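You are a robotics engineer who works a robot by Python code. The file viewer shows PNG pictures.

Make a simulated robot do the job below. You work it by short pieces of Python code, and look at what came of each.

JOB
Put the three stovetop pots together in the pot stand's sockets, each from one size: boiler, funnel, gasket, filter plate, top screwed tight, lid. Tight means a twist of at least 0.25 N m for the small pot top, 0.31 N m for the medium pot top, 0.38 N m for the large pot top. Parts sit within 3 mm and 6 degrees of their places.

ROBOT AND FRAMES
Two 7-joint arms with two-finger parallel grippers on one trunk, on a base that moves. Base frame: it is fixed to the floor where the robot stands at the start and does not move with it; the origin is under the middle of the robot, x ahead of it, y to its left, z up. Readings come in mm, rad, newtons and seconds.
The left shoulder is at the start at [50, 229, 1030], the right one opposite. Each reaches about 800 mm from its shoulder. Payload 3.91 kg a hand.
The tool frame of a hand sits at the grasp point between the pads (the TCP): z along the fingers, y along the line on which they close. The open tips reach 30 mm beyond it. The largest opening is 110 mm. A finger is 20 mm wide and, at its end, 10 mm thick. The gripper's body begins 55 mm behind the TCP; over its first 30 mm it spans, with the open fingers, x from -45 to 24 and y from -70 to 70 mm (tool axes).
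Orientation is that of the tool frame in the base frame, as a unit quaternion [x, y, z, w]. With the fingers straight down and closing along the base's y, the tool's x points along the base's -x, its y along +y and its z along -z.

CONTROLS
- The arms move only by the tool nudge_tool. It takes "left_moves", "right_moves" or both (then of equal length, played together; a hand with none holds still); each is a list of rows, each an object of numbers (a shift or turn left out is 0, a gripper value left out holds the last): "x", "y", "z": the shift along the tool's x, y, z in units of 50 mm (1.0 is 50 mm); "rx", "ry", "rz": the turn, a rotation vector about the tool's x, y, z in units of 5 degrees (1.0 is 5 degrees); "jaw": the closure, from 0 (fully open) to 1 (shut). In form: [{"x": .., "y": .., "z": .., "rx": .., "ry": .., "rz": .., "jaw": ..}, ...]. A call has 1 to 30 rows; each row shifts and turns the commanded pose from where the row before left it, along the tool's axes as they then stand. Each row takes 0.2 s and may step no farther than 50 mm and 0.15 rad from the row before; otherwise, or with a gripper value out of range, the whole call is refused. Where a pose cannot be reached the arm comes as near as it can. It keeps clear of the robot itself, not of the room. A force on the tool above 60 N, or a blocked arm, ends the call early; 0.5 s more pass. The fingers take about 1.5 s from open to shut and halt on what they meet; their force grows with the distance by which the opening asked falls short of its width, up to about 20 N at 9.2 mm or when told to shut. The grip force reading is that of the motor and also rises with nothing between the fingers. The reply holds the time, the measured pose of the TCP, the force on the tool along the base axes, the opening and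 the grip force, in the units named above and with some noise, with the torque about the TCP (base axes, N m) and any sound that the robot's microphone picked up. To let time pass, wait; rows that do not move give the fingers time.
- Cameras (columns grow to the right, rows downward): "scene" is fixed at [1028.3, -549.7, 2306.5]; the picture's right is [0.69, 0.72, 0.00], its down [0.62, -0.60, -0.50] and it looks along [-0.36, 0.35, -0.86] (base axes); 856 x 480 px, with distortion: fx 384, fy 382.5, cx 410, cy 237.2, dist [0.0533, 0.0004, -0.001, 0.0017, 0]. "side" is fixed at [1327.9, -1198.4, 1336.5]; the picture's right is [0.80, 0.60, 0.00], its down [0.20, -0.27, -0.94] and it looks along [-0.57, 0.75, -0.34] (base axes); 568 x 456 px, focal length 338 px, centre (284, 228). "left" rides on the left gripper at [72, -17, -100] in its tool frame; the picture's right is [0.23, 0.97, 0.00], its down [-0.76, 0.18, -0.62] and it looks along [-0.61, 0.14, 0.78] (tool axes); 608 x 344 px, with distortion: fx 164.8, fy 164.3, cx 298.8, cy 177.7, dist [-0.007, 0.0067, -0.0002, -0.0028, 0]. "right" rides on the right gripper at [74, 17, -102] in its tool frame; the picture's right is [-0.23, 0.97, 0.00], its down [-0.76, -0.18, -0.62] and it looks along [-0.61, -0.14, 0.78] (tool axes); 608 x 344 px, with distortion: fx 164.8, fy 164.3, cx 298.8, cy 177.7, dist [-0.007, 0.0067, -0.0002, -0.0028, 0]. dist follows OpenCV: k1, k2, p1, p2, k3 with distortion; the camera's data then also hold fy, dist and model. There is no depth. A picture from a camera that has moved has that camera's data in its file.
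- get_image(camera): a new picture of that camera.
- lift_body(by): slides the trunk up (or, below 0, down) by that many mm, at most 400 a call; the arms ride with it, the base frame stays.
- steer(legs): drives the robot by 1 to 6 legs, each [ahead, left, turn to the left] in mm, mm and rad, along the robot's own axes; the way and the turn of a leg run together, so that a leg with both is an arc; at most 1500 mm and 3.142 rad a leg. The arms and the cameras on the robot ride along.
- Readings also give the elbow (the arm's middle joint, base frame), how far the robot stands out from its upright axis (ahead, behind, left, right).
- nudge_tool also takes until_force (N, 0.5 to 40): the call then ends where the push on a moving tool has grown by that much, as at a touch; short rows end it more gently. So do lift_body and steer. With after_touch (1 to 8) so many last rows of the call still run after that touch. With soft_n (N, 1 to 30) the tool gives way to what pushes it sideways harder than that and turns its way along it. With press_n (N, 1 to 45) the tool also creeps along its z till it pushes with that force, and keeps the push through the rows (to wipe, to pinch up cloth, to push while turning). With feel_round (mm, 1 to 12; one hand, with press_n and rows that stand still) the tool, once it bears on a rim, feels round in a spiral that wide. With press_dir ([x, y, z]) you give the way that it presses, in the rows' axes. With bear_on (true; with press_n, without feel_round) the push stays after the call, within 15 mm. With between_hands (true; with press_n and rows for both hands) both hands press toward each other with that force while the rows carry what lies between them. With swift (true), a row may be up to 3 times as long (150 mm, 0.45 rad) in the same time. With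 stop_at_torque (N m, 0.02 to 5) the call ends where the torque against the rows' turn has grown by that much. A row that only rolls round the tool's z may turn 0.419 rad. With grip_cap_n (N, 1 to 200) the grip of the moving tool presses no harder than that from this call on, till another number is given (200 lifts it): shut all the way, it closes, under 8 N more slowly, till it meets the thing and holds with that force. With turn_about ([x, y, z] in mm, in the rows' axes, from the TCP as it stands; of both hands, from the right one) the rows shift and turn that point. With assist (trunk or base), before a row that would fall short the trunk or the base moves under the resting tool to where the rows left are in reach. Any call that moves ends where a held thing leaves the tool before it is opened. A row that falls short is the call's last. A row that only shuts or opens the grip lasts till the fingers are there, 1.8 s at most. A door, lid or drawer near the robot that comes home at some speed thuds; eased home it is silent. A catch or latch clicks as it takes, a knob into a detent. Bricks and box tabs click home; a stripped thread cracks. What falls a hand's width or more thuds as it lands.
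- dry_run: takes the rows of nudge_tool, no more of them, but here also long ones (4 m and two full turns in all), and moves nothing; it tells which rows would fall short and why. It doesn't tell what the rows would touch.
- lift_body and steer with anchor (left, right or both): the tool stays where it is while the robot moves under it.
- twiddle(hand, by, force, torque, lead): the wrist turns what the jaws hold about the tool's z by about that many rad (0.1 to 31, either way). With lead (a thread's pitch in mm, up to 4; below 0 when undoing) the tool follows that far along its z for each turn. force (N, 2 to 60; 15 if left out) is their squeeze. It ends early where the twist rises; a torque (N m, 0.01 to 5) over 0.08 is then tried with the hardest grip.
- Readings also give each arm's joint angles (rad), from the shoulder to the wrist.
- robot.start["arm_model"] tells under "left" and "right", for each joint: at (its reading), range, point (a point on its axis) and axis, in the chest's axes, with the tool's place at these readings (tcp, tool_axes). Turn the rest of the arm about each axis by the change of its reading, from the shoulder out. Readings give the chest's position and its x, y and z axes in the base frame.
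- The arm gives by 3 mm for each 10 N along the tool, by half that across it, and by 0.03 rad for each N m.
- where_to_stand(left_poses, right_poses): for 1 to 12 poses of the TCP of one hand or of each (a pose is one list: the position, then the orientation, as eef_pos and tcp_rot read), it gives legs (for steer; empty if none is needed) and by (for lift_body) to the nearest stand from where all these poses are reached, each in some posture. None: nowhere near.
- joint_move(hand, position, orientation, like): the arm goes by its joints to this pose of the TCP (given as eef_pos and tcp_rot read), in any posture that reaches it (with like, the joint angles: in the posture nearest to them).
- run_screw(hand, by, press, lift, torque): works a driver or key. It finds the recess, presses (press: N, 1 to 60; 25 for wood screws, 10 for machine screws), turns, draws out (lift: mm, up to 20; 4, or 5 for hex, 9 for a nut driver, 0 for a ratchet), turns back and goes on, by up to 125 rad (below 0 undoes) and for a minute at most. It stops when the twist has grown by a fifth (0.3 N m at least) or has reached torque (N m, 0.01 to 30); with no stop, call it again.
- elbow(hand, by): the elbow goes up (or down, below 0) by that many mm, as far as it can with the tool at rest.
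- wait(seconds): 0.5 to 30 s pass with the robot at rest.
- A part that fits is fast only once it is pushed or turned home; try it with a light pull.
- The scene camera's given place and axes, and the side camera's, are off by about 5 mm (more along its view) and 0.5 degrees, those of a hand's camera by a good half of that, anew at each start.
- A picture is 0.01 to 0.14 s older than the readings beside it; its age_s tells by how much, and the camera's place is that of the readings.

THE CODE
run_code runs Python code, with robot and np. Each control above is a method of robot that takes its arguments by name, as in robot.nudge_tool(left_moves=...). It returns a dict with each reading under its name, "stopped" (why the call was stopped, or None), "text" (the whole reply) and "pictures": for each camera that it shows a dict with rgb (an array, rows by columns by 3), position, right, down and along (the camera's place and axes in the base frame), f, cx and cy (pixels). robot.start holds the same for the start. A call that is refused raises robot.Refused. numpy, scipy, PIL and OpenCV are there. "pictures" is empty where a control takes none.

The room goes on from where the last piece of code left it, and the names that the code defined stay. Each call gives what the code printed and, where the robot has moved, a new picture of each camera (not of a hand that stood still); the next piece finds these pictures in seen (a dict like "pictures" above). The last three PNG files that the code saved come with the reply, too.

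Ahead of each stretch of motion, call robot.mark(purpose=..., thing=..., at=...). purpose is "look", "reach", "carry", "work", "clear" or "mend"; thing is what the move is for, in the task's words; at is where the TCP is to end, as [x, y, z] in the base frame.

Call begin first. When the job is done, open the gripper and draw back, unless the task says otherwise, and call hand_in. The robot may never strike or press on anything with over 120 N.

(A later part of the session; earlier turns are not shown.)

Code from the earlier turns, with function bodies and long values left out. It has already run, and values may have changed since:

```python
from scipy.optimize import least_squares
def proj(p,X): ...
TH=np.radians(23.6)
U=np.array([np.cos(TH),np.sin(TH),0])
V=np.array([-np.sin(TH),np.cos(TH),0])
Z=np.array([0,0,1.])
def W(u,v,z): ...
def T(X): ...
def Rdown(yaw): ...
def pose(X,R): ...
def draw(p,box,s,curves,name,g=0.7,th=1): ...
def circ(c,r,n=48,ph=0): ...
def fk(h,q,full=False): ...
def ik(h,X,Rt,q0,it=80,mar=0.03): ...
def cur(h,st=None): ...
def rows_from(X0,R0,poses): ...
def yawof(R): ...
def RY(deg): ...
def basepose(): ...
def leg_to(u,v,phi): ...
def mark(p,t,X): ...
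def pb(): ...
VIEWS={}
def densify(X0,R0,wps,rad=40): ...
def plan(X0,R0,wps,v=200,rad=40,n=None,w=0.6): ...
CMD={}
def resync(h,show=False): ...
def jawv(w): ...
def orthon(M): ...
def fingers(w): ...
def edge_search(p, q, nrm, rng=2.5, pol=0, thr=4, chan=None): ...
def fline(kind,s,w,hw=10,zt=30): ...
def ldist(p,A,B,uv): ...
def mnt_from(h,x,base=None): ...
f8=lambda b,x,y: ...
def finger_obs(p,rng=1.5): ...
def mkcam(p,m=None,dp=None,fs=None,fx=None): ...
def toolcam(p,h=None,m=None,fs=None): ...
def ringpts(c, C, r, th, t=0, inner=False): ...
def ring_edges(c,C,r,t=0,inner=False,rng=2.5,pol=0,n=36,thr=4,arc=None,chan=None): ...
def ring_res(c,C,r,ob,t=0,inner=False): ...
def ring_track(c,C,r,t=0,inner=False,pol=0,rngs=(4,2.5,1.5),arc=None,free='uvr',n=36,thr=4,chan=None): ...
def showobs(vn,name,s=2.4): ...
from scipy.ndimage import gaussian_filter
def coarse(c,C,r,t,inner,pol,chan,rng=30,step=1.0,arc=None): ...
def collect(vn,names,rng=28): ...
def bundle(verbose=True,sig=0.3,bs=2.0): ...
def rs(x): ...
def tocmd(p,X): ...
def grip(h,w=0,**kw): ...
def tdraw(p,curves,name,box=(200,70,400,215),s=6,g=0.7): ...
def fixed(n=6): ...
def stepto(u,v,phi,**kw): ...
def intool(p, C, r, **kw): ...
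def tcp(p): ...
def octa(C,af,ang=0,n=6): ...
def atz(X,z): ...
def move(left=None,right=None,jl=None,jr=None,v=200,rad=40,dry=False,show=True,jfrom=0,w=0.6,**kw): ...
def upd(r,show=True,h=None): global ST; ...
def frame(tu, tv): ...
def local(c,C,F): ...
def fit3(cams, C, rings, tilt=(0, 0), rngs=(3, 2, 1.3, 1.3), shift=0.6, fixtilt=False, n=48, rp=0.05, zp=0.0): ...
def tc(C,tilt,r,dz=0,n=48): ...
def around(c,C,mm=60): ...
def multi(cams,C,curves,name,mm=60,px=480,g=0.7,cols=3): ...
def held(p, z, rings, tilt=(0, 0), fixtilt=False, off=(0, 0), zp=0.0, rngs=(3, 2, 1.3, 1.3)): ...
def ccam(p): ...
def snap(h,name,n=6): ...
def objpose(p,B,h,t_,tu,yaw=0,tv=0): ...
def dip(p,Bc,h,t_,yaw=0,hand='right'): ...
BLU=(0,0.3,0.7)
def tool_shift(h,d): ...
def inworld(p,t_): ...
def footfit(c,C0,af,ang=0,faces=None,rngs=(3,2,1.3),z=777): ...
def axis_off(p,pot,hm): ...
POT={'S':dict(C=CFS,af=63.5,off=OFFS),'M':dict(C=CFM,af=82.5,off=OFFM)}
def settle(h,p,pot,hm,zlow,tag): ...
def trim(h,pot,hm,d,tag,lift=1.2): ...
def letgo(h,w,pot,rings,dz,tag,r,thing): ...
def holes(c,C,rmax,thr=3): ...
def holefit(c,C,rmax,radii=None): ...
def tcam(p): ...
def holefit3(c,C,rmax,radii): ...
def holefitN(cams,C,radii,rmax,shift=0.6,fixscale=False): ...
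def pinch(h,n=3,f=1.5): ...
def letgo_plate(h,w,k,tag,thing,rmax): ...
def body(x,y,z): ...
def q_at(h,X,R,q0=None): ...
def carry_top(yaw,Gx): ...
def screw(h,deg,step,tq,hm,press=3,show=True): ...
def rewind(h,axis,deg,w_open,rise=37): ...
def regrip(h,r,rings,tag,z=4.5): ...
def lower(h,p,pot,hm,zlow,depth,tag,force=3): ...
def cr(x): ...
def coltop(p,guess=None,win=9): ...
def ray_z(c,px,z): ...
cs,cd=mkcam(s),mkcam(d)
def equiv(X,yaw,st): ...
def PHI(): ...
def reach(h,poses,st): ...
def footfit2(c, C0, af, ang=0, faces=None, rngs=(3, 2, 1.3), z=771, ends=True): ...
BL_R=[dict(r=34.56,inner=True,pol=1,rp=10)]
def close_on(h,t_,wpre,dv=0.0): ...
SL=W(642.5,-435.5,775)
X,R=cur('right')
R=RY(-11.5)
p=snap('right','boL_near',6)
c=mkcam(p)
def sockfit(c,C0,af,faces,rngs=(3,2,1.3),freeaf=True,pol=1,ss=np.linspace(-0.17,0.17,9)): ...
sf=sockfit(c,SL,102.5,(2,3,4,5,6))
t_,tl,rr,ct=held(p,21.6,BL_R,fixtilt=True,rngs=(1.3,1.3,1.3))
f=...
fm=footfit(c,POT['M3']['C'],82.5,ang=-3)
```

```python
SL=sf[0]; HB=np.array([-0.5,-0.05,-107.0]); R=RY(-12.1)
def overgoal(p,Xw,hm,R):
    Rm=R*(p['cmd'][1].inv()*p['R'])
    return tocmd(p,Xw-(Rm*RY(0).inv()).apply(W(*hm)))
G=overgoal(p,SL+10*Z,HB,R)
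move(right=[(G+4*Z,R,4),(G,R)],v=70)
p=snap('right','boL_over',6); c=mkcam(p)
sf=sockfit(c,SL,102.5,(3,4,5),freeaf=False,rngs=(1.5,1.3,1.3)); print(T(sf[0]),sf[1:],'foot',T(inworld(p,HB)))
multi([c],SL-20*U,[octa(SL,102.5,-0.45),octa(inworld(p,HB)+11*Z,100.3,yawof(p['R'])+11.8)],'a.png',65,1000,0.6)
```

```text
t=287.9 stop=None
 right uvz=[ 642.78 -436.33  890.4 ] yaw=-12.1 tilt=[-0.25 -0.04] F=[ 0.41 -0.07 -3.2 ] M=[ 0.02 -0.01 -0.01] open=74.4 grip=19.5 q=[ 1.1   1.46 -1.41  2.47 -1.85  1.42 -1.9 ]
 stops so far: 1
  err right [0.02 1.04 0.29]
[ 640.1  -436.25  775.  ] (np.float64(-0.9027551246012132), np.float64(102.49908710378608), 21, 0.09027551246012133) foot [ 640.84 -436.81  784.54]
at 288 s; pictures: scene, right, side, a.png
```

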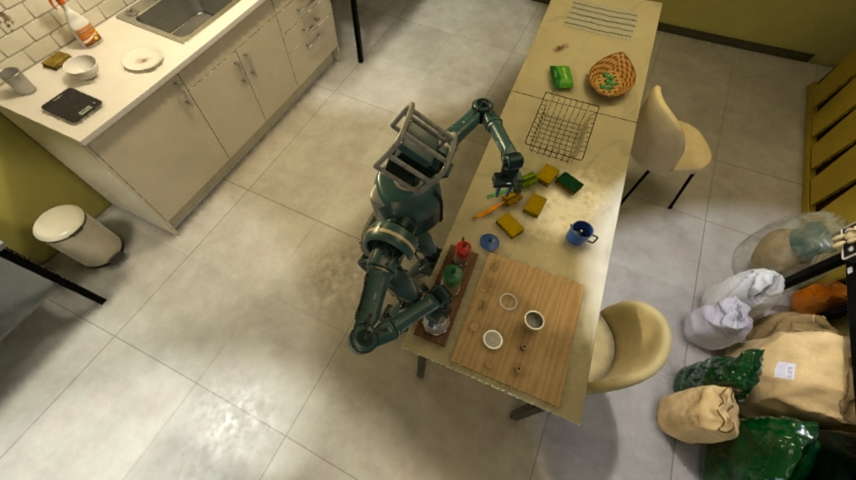

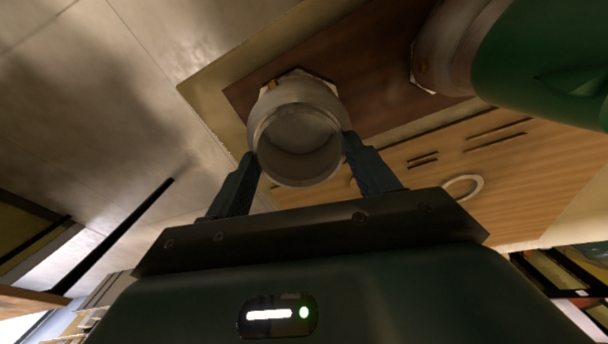

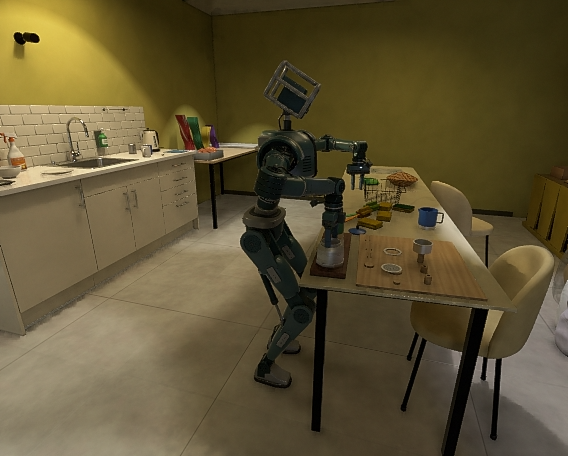

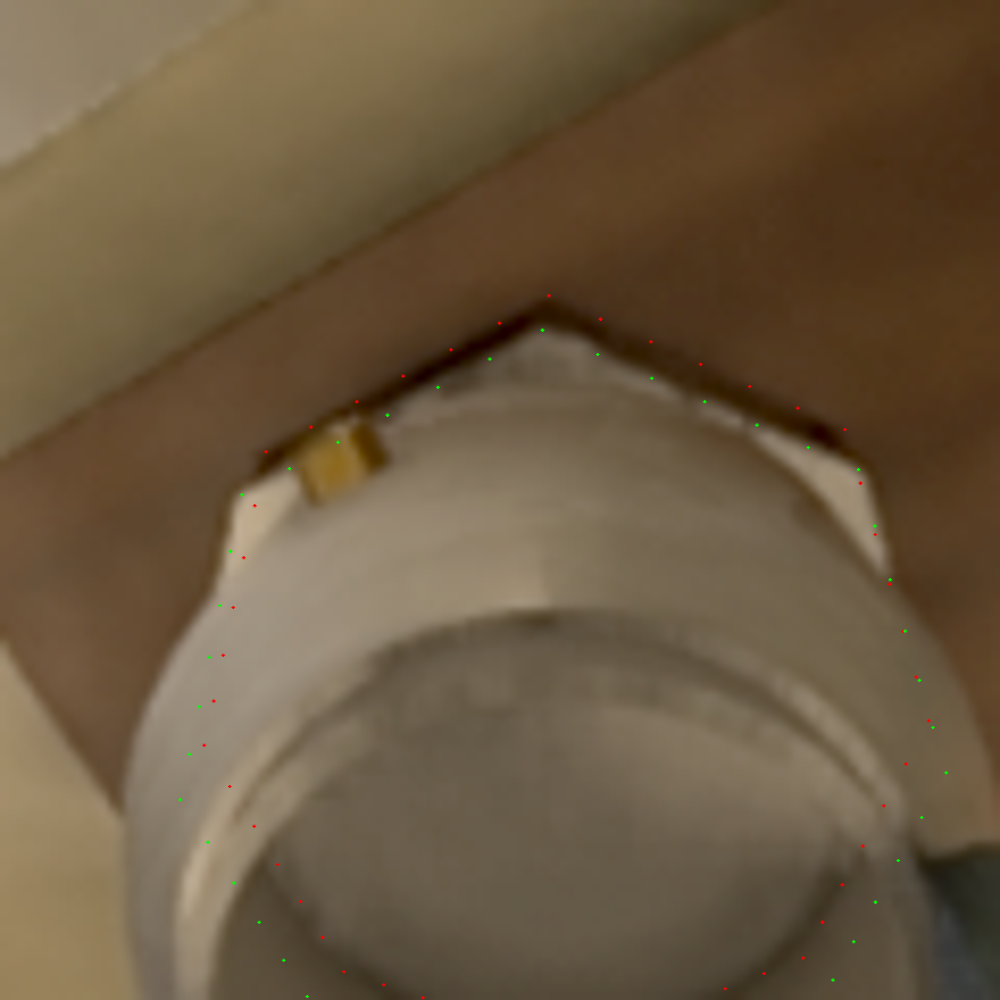

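```python
X,R=CMD['right']; G=X+W(-0.55,0.65,0)
move(right=[(G-4*Z,R,1.5),(G-22*Z,R)],v=20,until_force=4)
p=snap('right','boL_down',6); c=mkcam(p); print('bottom',T(inworld(p,HB)))
t_,tl,rr,ct=held(p,21.6,BL_R,fixtilt=True,rngs=(1.3,1.3,1.3)); print('rim',T(inworld(p,t_)))
multi([c],SL-10*U,[octa(SL,102.5,-0.45)],'a.png',75,900,0.6)
```

```text
t=290.1 stop=stopped in row 8 (right hand): the force on the tool changed by as much as was asked; the commanded pose now lies on the row's line, as far along as the tool got
 right uvz=[ 642.43 -437.38  869.8 ] yaw=-12.1 tilt=[-0.25 -0.04] F=[-0.29  0.34 -1.9 ] M=[-0.01 -0.03 -0.01] open=74.4 grip=20.2 q=[ 1.05  1.44 -1.44  2.44 -1.91  1.38 -1.9 ]
 stops so far: 1
  cmd [ 642.21 -436.72  869.81]
bottom [ 640.63 -437.04  764.14]
C [ -0.51  -0.05 -21.61] tilt [-0.  0.] r [34.56] sd [0.29 0.12 0.45 0.01 0.01 0.1 ] [(0, 0, 32, 0.05)]
rim [ 640.94 -436.99  849.53]
at 290 s; pictures: scene, right, side, a.png
```

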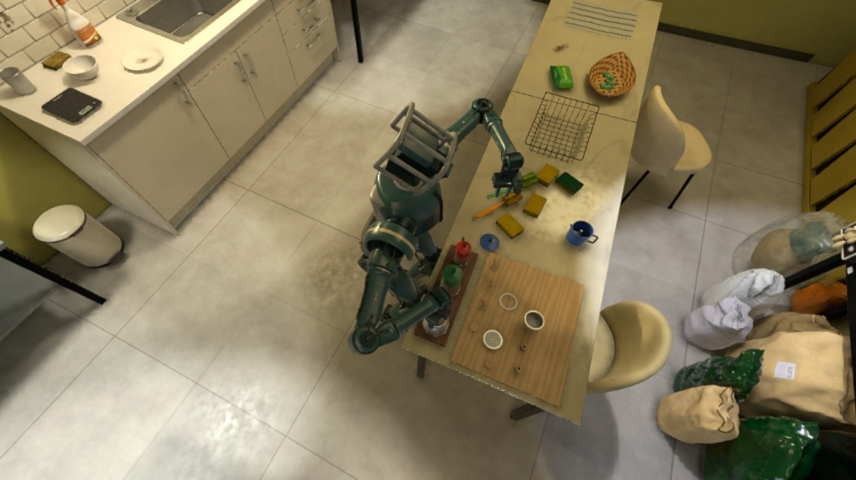

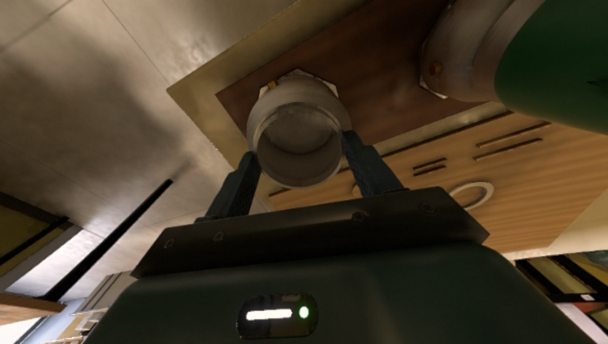

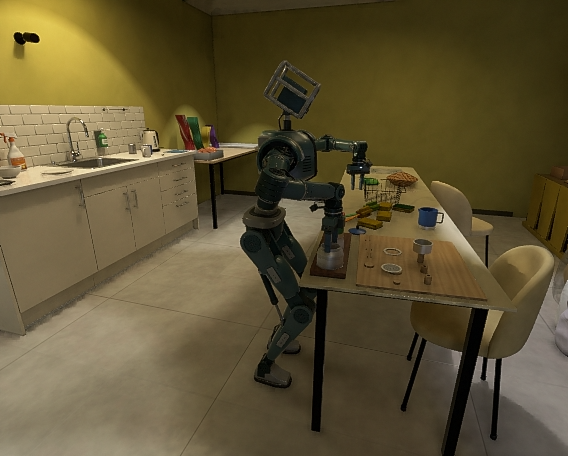

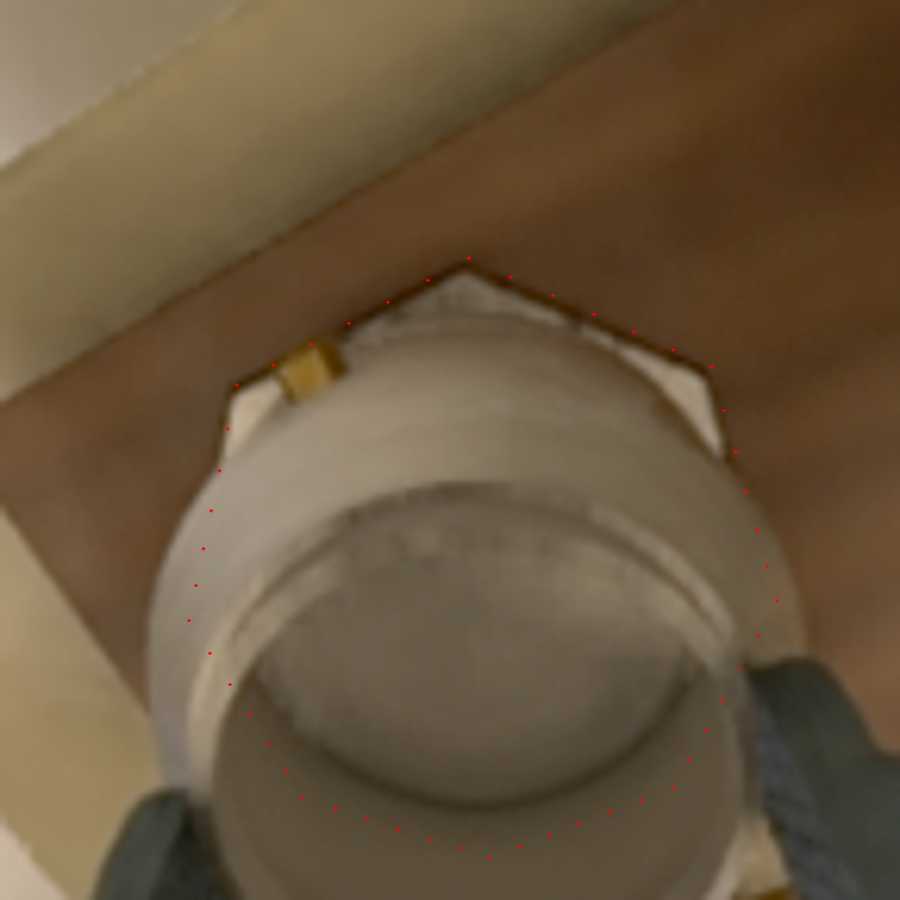

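```python
X,R=CMD['right']; mark('clear','boiler of the large pot',X+25*Z); grip('right',92)
q=snap('right','boL_free',6); c=mkcam(q)
CRL,_,_=fit3([c],inworld(q,t_),BL_R,fixtilt=True,rngs=(1.5,1.3,1.3))
f=footfit(c,SL,100.3); f2=footfit2(c,SL,100.3,z=777); print(T(f[0]),f[1:],T(f2[0]),f2[1:])
POT['L']=dict(C=f[0].copy(),af=100.3,off=CRL-f[0]); print(T(POT['L']['off']))
FLg=W(991.5,-299,843)
mark('reach','funnel of the large pot',FLg+24.3*Z)
move(right=[(X+32*Z,R,22),(W(960,-312,912),RY(-3),30),(FLg+52*Z-5*U,RY(-2))],jr=90,v=220)
p=snap('right','fL_pre',6); c=mkcam(p)
multi([c],FLg-10*Z,[circ(FLg,37.5),circ(FLg,32.7)],'a.png',65,900,0.6)
```

```text
t=290.6 stop=None
 right uvz=[ 642.56 -437.32  869.9 ] yaw=-12.0 tilt=[-0.25 -0.04] F=[0.19 1.44 0.  ] M=[ 0.    0.   -0.01] open=92.5 grip=0.1 q=[ 1.05  1.44 -1.44  2.44 -1.91  1.38 -1.9 ]
 stops so far: 1
C [ 640.7  -436.88  849.41] tilt [-0.  0.] r [34.56] sd [0.28 0.11 0.44 0.01 0.01 0.1 ] [(0, 0, 35, 0.06)]
[ 640.44 -436.89  777.  ] (np.float64(-0.3151750632281689), 20, 0.09455251896845067) [ 640.52 -436.93  777.  ] (np.float64(-0.2326385407371166), 25, 0.04338011103476323)
[ 0.26  0.01 72.41]
t=293.2 stop=None
 right uvz=[ 985.84 -297.02  894.9 ] yaw=-1.8 tilt=[-0.56  0.13] F=[-0.47  0.42 -0.3 ] M=[ 0.01 -0.    0.  ] open=89.7 grip=0.0 q=[ 1.38  0.27 -1.39  0.84 -1.79  1.55 -2.56]
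 stops so far: 1
  err right [-0.66  1.98 -0.1 ]
at 293 s; pictures: scene, right, side, a.png
```

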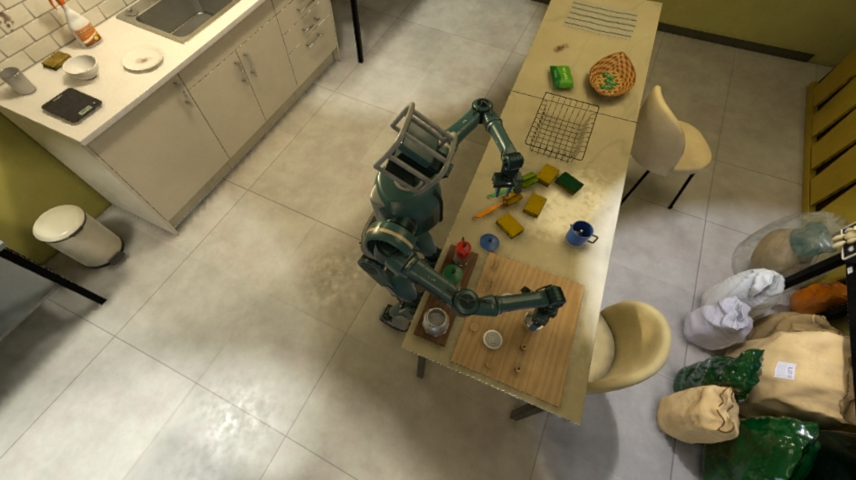

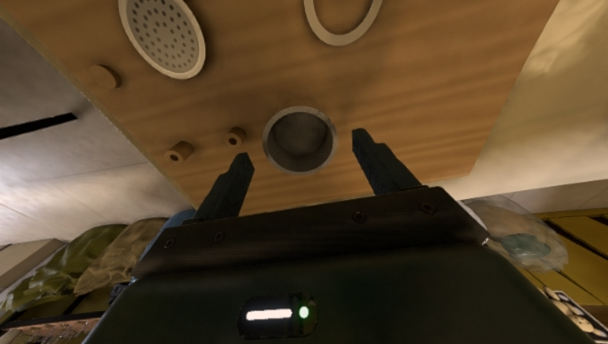

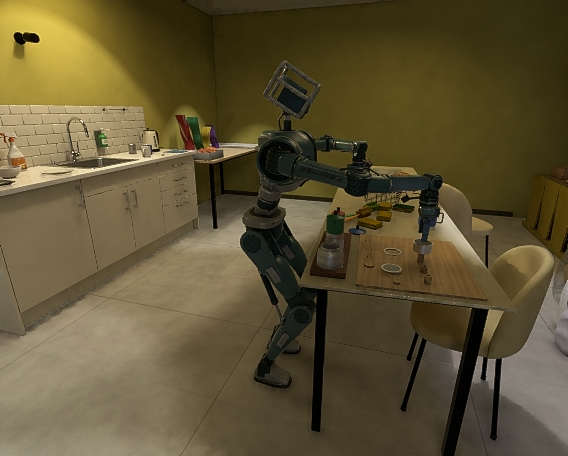

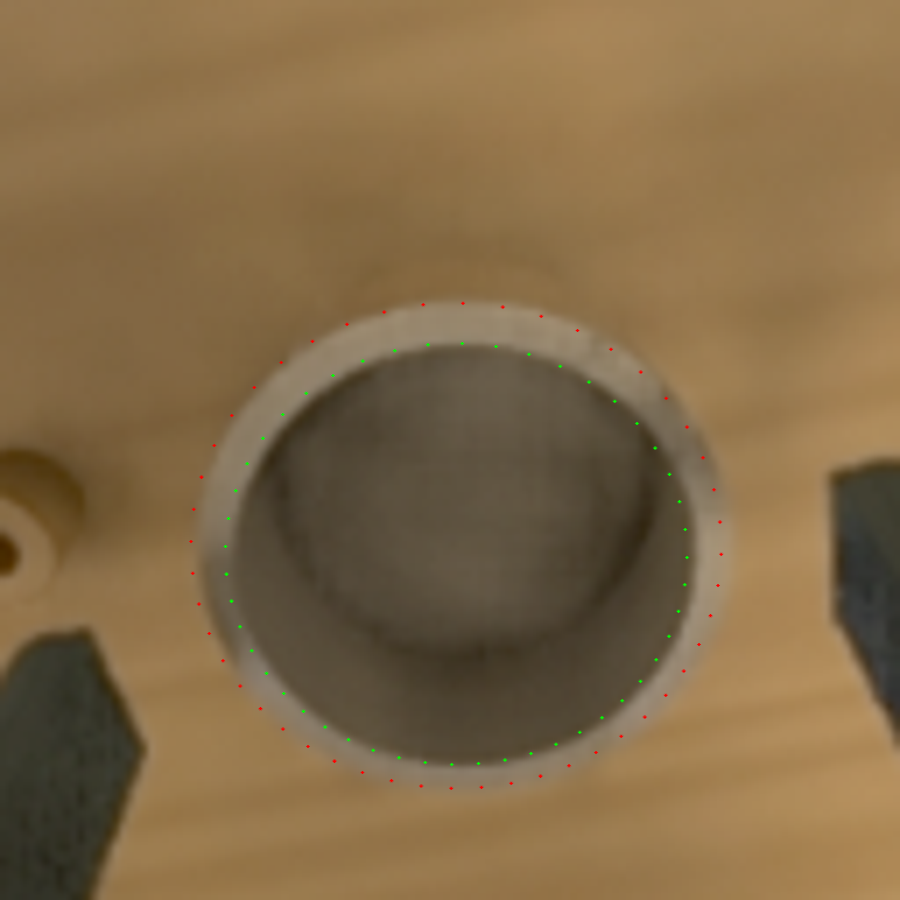

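```python
FL_R=[dict(r=32.7,inner=True,pol=1,rp=0.05),dict(r=37.5,pol=-1,chan=(-0.4,0.1,0.9),t=1.5,rp=0.05,thr=2)]
CF,tlF,rF=fit3([c,mkcam(VIEWS['topM_pre']),mkcam(VIEWS['boL_far'])],FLg+V,FL_R,shift=1.2)
FL_R=[dict(r=rF[0],inner=True,pol=1,rp=8),dict(r=rF[1],pol=-1,chan=(-0.4,0.1,0.9),t=1.5,rp=3,thr=2)]
CF1,tlF1,_=fit3([c],CF,FL_R)
vs=[mkcam(VIEWS[n]) for n in ('lidG_way','topM_s2','topM_r1')]
multi(vs+[c,cd,cs],CF-30*Z,[tc(CF,tlF,37.5),tc(CF,tlF,34,-32),tc(CF,tlF,5,-73,12)],'a.png',60,500,0.6)
```

```text
C [ 991.46 -297.67  844.3 ] tilt [0.28 0.33] r [32.56 37.44] sd [0.6  0.14 1.18 0.43 0.39 0.28 0.32] [(0, 0, 48, 0.07), (0, 1, 42, 0.15), (1, 0, 19, 0.06), (1, 1, 20, 0.04), (2, 0, 30, 0.07), (2, 1, 30, 0.2)]
C [ 991.42 -297.71  844.35] tilt [ 0.23 -0.09] r [32.57 37.4 ] sd [0.33 0.11 0.71 0.58 0.55 0.12 0.17] [(0, 0, 48, 0.07), (0, 1, 44, 0.13)]
at 293 s; pictures: a.png
```

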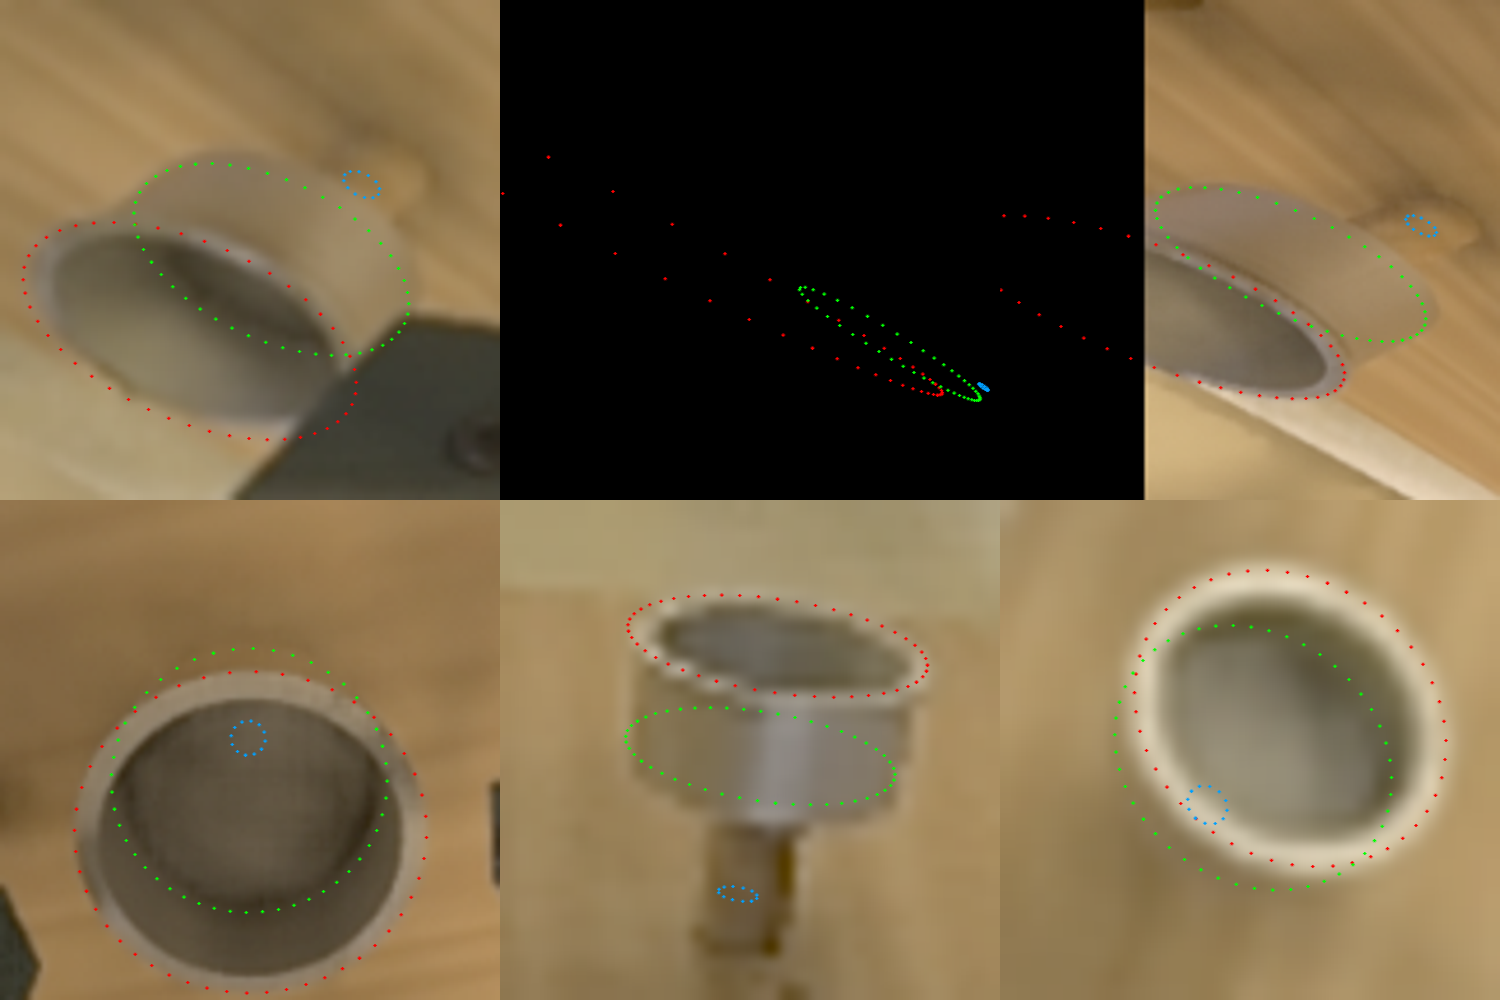

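```python
CF=CF1
from scipy.ndimage import map_coordinates
def hscore(cam,r,arc,chan,pol,hs):
    img=gaussian_filter(cam['rgb'].astype(float)@np.array(chan),0.6); az=np.arctan2(*(cam['position']-CF)[1::-1]); th=az+np.radians(np.linspace(*arc,25)); out=[]
    for h_ in hs:
        P_=CF-h_*Z+r*np.c_[np.cos(th),np.sin(th),0*th]; q0=proj(cam,P_+0.8*Z)-.5; q1=proj(cam,P_-0.8*Z)-.5
        out.append(pol*(map_coordinates(img,q1.T[::-1],order=1)-map_coordinates(img,q0.T[::-1],order=1)).mean())
    return np.array(out)
hs=np.arange(28,42,0.5)
for cam in (vs[0],vs[2],mkcam(VIEWS['topM_over']),mkcam(VIEWS['topM_lowb'])):
    sc=hscore(cam,34,(-50,50),(0.7,0,-1),1,hs); print(hs[np.argmax(sc)],round(sc.max(),1))
CMD['right']=(CMD['right'][0],cur('right')[1]); p['cmd']=CMD['right']; R=RY(-2)
G=tocmd(p,CF+24.3*Z)
move(right=[(G+13*Z,R,6),(G,R)],v=60)
p=snap('right','fL_at',5); t_,tl,rr,ct=held(p,24.3,FL_R)
```

```text
39.0 2.3
37.0 6.3
37.0 5.2
36.5 6.3
t=294.5 stop=None
 right uvz=[ 991.63 -300.75  867.  ] yaw=-1.9 tilt=[ 0.28 -0.3 ] F=[-0.34 -0.29  0.6 ] M=[-0.02  0.04 -0.02] open=89.7 grip=0.1 q=[ 1.34  0.25 -1.4   0.77 -1.81  1.48 -2.59]
 stops so far: 1
  err right [-0.31 -0.97 -0.15]
C [ -0.61   1.8  -23.07] tilt [0.23 0.04] r [32.6  37.21] sd [0.3  0.11 0.57 0.49 0.48 0.12 0.16] [(0, 0, 44, 0.05), (0, 1, 44, 0.34)]
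at 294 s; pictures: scene, right, side
```

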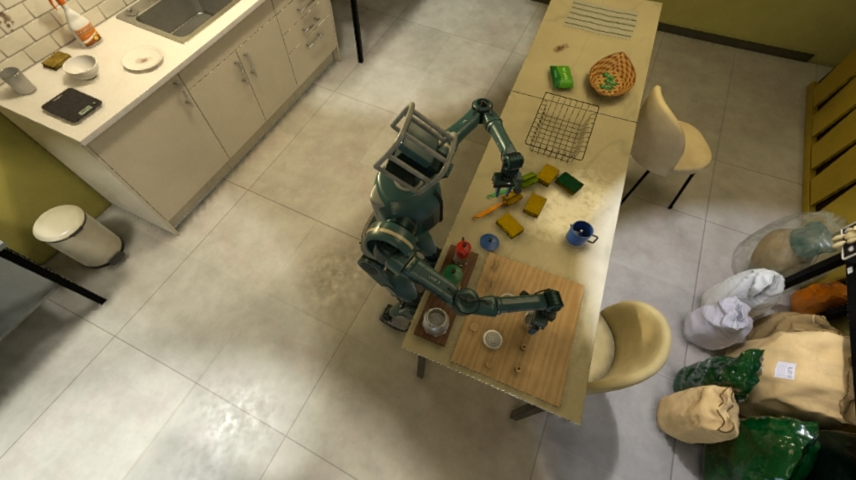

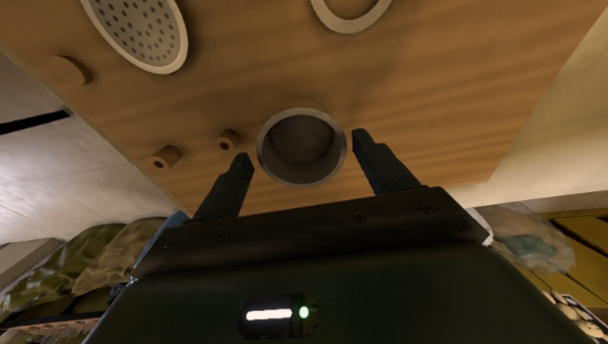

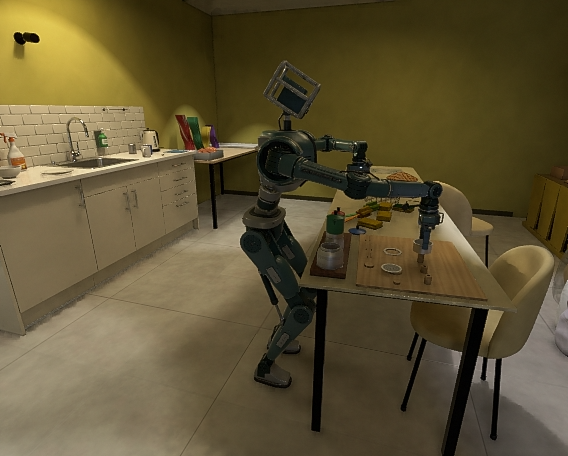

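```python
R=CMD['right'][1]; X1=tool_shift('right',(-0.4,1.8,0.9)); rows=rows_from(*CMD['right'],[(X1,R)]); rows[0]['jaw']=jawv(82); CMD['right']=(X1,R)
upd(robot.nudge_tool(right_moves=rows+[{'jaw':1.0}]),True,'right')
p=snap('right','fL_held',5); t_,tl,rr,ct=held(p,24.3,FL_R[:1])
multi([ct],W(*t_)-10*Z,[tc(W(*t_),tl,32.56),tc(W(*t_),tl,37.4)],'a.png',60,800,0.6)
```

```text
t=295.5 stop=None
 right uvz=[ 994.42 -297.61  865.4 ] yaw=-1.9 tilt=[ 0.28 -0.3 ] F=[-0.77 -0.76  0.5 ] M=[-0.   -0.01  0.01] open=74.3 grip=19.4 q=[ 1.34  0.24 -1.4   0.77 -1.81  1.49 -2.59]
 stops so far: 1
C [ -1.22  -0.12 -23.49] tilt [0.32 0.17] r [32.56] sd [0.37 0.14 0.73 0.72 0.59 0.12] [(0, 0, 40, 0.06)]
at 296 s; pictures: scene, right, side, a.png
```

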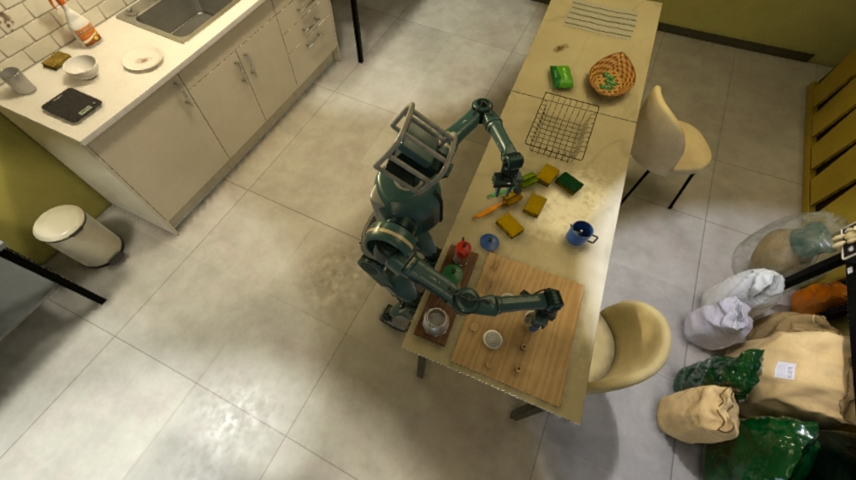

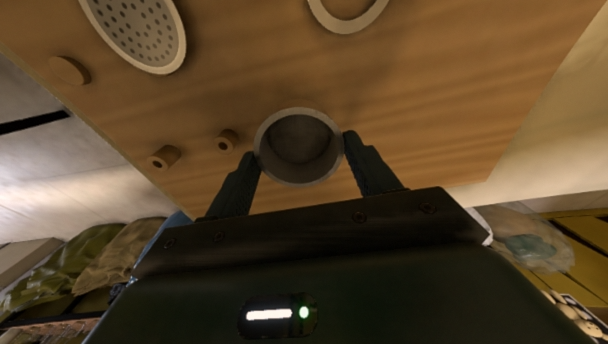

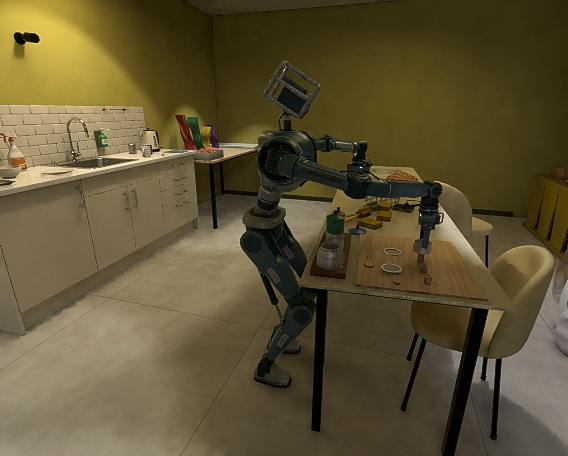

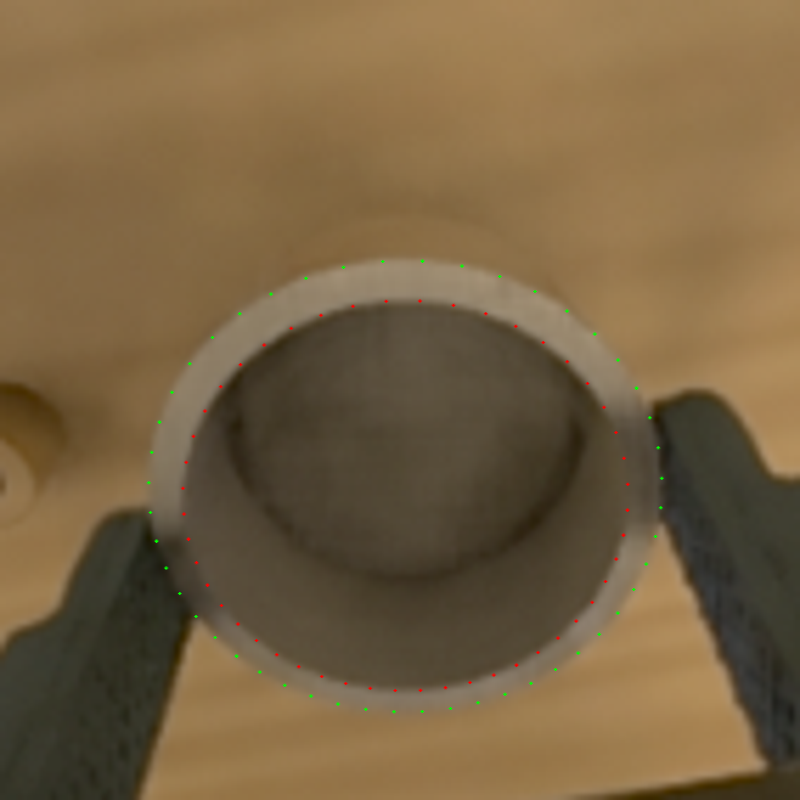

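```python
X,R=CMD['right']; mark('carry','funnel of the large pot',CRL+29*Z)
R0_=RY(0); G=CRL+W(1.2,0,0)
move(right=[(X+62*Z,R,22),(W(930,-325,962),R,40),(atz(G,968),R0_,14),(atz(G,938),R0_)],v=190)
p=snap('right','fL_over',6); c=mkcam(p); t_,tl,rr,ct=held(p,23.5,FL_R[:1])
pot=POT['L']; f=footfit(c,pot['C'],pot['af']); Bc=f[0]+pot['off']; print(T(Bc),f[1:],'flange',T(inworld(p,t_)))
s,d=fixed(6); cs,cd=mkcam(s),mkcam(d); Fw=inworld(p,t_)
multi([c,cd],Bc+20*Z,[circ(Bc,34.56),octa(f[0],100.3,f[1]),circ(Fw,37.4),circ(Fw-36.5*Z,34)],'a.png',70,750,0.6)
```

```text
t=298.9 stop=None
 right uvz=[ 640.82 -435.8   934.7 ] yaw=-0.1 tilt=[-0.22  0.05] F=[-0.87 -0.49  0.  ] M=[ 0.03 -0.   -0.01] open=74.3 grip=19.3 q=[ 1.18  1.49 -1.3   2.51 -1.68  1.53 -2.12]
 stops so far: 1
  err right [-1.08  1.08 -3.3 ]
C [ -1.15  -0.1  -23.67] tilt [-0.12  0.17] r [32.56] sd [0.36 0.14 0.7  0.7  0.6  0.12] [(0, 0, 41, 0.05)]
[ 640.43 -436.11  849.41] (np.float64(-0.3378467031911152), 26, 0.15967291147909546) flange [ 639.29 -435.62  911.86]
at 299 s; pictures: scene, right, side, a.png
```

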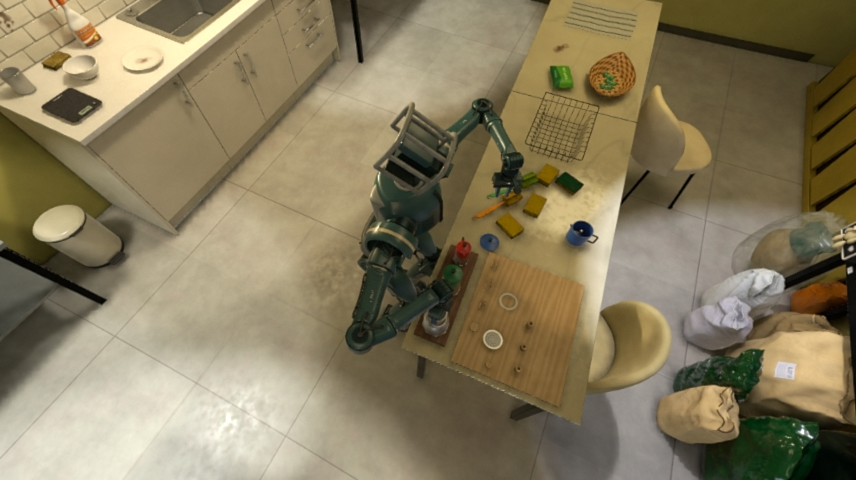

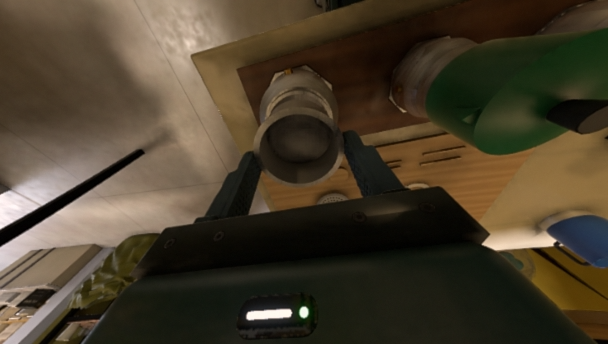

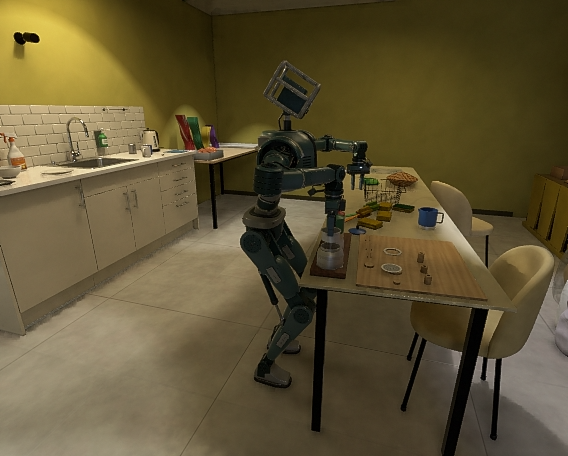

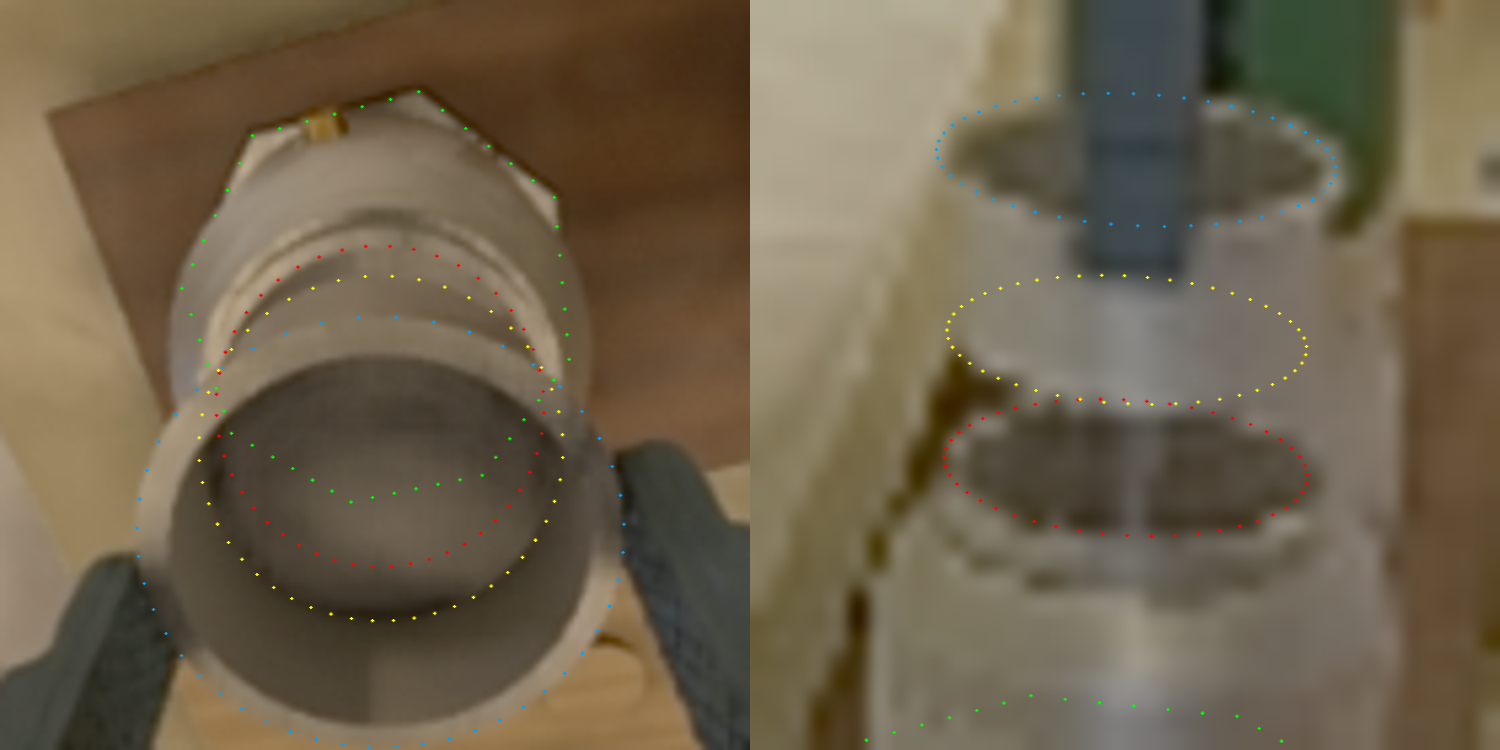

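```python
r=dip(p,Bc,37,t_)
q=snap('right','fL_in',5); c=mkcam(q); t2,tl,rr,ct=held(q,23.5,FL_R[:1]); Fw=inworld(q,t2)
f=footfit(c,pot['C'],pot['af']); print('flange - rim',T(Fw-f[0]-pot['off']))
multi([c],Bc,[circ(f[0]+pot['off'],38),circ(Fw,32.56)],'a.png',70,800,0.6)
```

```text
t=300.1 stop=None
 right uvz=[ 648.6  -435.49  916.4 ] yaw=-0.3 tilt=[-5.88 -0.16] F=[ 0.76 -0.77 -0.1 ] M=[-0.01  0.03 -0.03] open=74.3 grip=19.4 q=[ 1.15  1.41 -1.32  2.41 -1.66  1.57 -2.14]
 stops so far: 1
  err right [ 0.38  1.86 -2.64]
t=304.2 stop=stopped in row 18 (right hand): the force on the tool changed by as much as was asked; the commanded pose now lies on the row's line, as far along as the tool got
 right uvz=[ 642.43 -434.87  880.5 ] yaw=-0.3 tilt=[ 0.34 -0.07] F=[0.78 0.53 1.5 ] M=[-0.04  0.03 -0.01] open=74.3 grip=20.2 q=[ 1.04  1.45 -1.39  2.46 -1.89  1.4  -2.1 ]
 stops so far: 1
  cmd [ 643.16 -437.35  880.52]
C [ -1.19  -0.1  -23.62] tilt [-0.04  0.15] r [32.56] sd [0.35 0.13 0.69 0.74 0.58 0.12] [(0, 0, 39, 0.05)]
flange - rim [0.26 0.89 8.06]
at 304 s; pictures: scene, right, side, a.png
```

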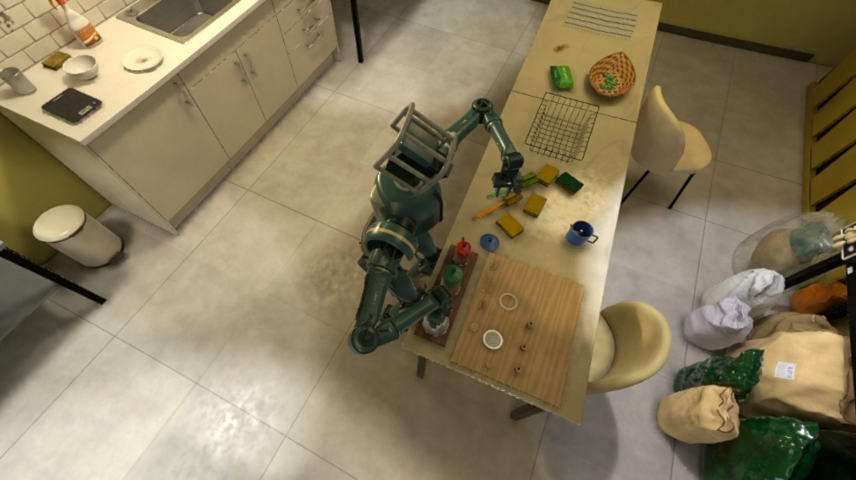

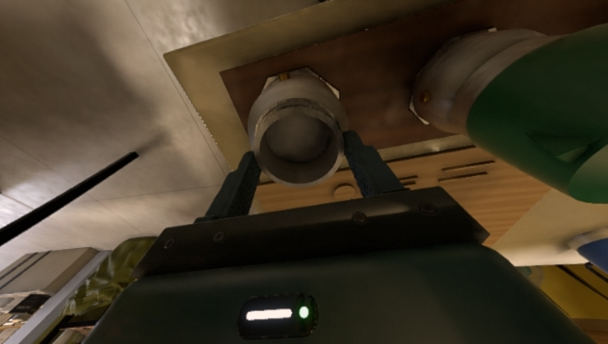

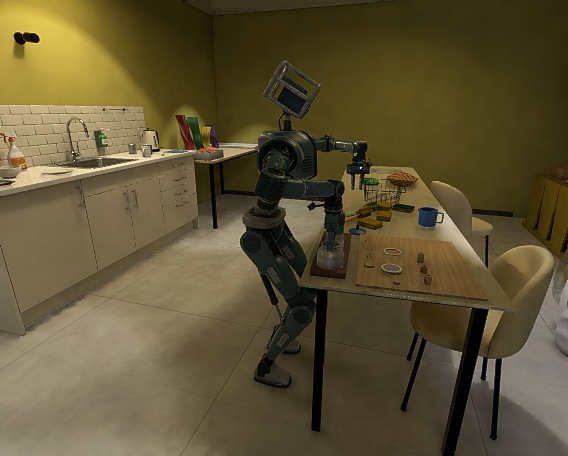

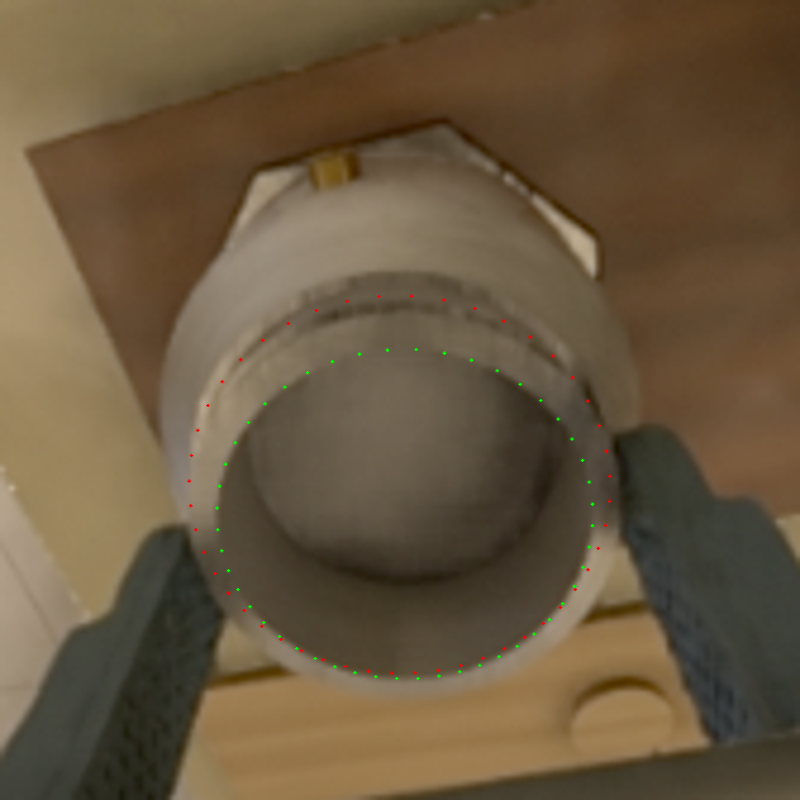

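```python
X,R=CMD['right']; mark('clear','funnel of the large pot',X+25*Z); grip('right',88)
q=snap('right','fL_free',6); c=mkcam(q); f=footfit(c,pot['C'],pot['af'])
Cf,tl,_=fit3([c],f[0]+pot['off']+1.5*Z,FL_R[:1]); print('flange - rim',T(Cf-f[0]-pot['off']))
multi([c],Cf-10*Z,[tc(Cf,tl,32.56),tc(Cf,tl,37.4)],'b.png',70,800,0.6)
assert abs(Cf[2]-851)<2.5 and np.hypot(*tl)<2.5
CFL=Cf.copy(); FOOT_L=f[0].copy()
GL=W(888.6,-228,765); mark('reach','gasket of the large pot',atz(GL,792))
CMD['right']=(cur('right')[0],R); X=CMD['right'][0]
move(right=[(X+26*Z,R,18),(W(770,-370,900),R,60),(W(878,-238,850),R,20),(W(885,-228,822),R)],v=220)
p=snap('right','gL_pre',6); c=mkcam(p)
GL_R=[dict(r=37.5,pol=-1,chan=BLU,rp=0.05),dict(r=28.8,inner=True,pol=1,chan=BLU,rp=0.05)]
Cg,tl,rg=fit3([c,mkcam(VIEWS['boL_far']),mkcam(VIEWS['boL_way'])],GL,GL_R,fixtilt=True,shift=1.0)
multi([c],Cg,[circ(Cg,rg[0]),circ(Cg,rg[1])],'a.png',65,800,0.6)
```

```text
t=304.9 stop=None
 right uvz=[ 642.3  -434.92  880.5 ] yaw=-0.3 tilt=[ 0.34 -0.07] F=[ 0.14 -0.17  0.1 ] M=[-0.02  0.03 -0.01] open=88.4 grip=0.0 q=[ 1.04  1.45 -1.39  2.46 -1.89  1.41 -2.1 ]
 stops so far: 1
C [ 641.39 -435.76  850.99] tilt [0.08 0.  ] r [32.56] sd [0.34 0.13 0.67 0.63 0.6  0.12] [(0, 0, 46, 0.05)]
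flange - rim [0.11 0.68 1.58]
t=307.3 stop=None
 right uvz=[ 887.82 -229.64  820.9 ] yaw=-0.3 tilt=[ 0.22 -0.05] F=[-0.21  0.53  0.2 ] M=[ 0.05 -0.02 -0.02] open=88.4 grip=0.2 q=[ 1.18  0.35 -1.42  1.32 -1.93  1.49 -2.18]
 stops so far: 1
  err right [ 2.82 -1.64 -1.1 ]
C [ 888.72 -228.48  764.34] tilt [-0.  0.] r [37.78 28.77] sd [0.27 0.1  0.6  0.01 0.01 0.13 0.11] [(0, 0, 48, 0.06), (0, 1, 48, 0.06), (1, 0, 48, 0.07), (1, 1, 48, 0.05), (2, 0, 48, 0.08), (2, 1, 48, 0.05)]
at 307 s; pictures: scene, right, side, b.png, a.png
```

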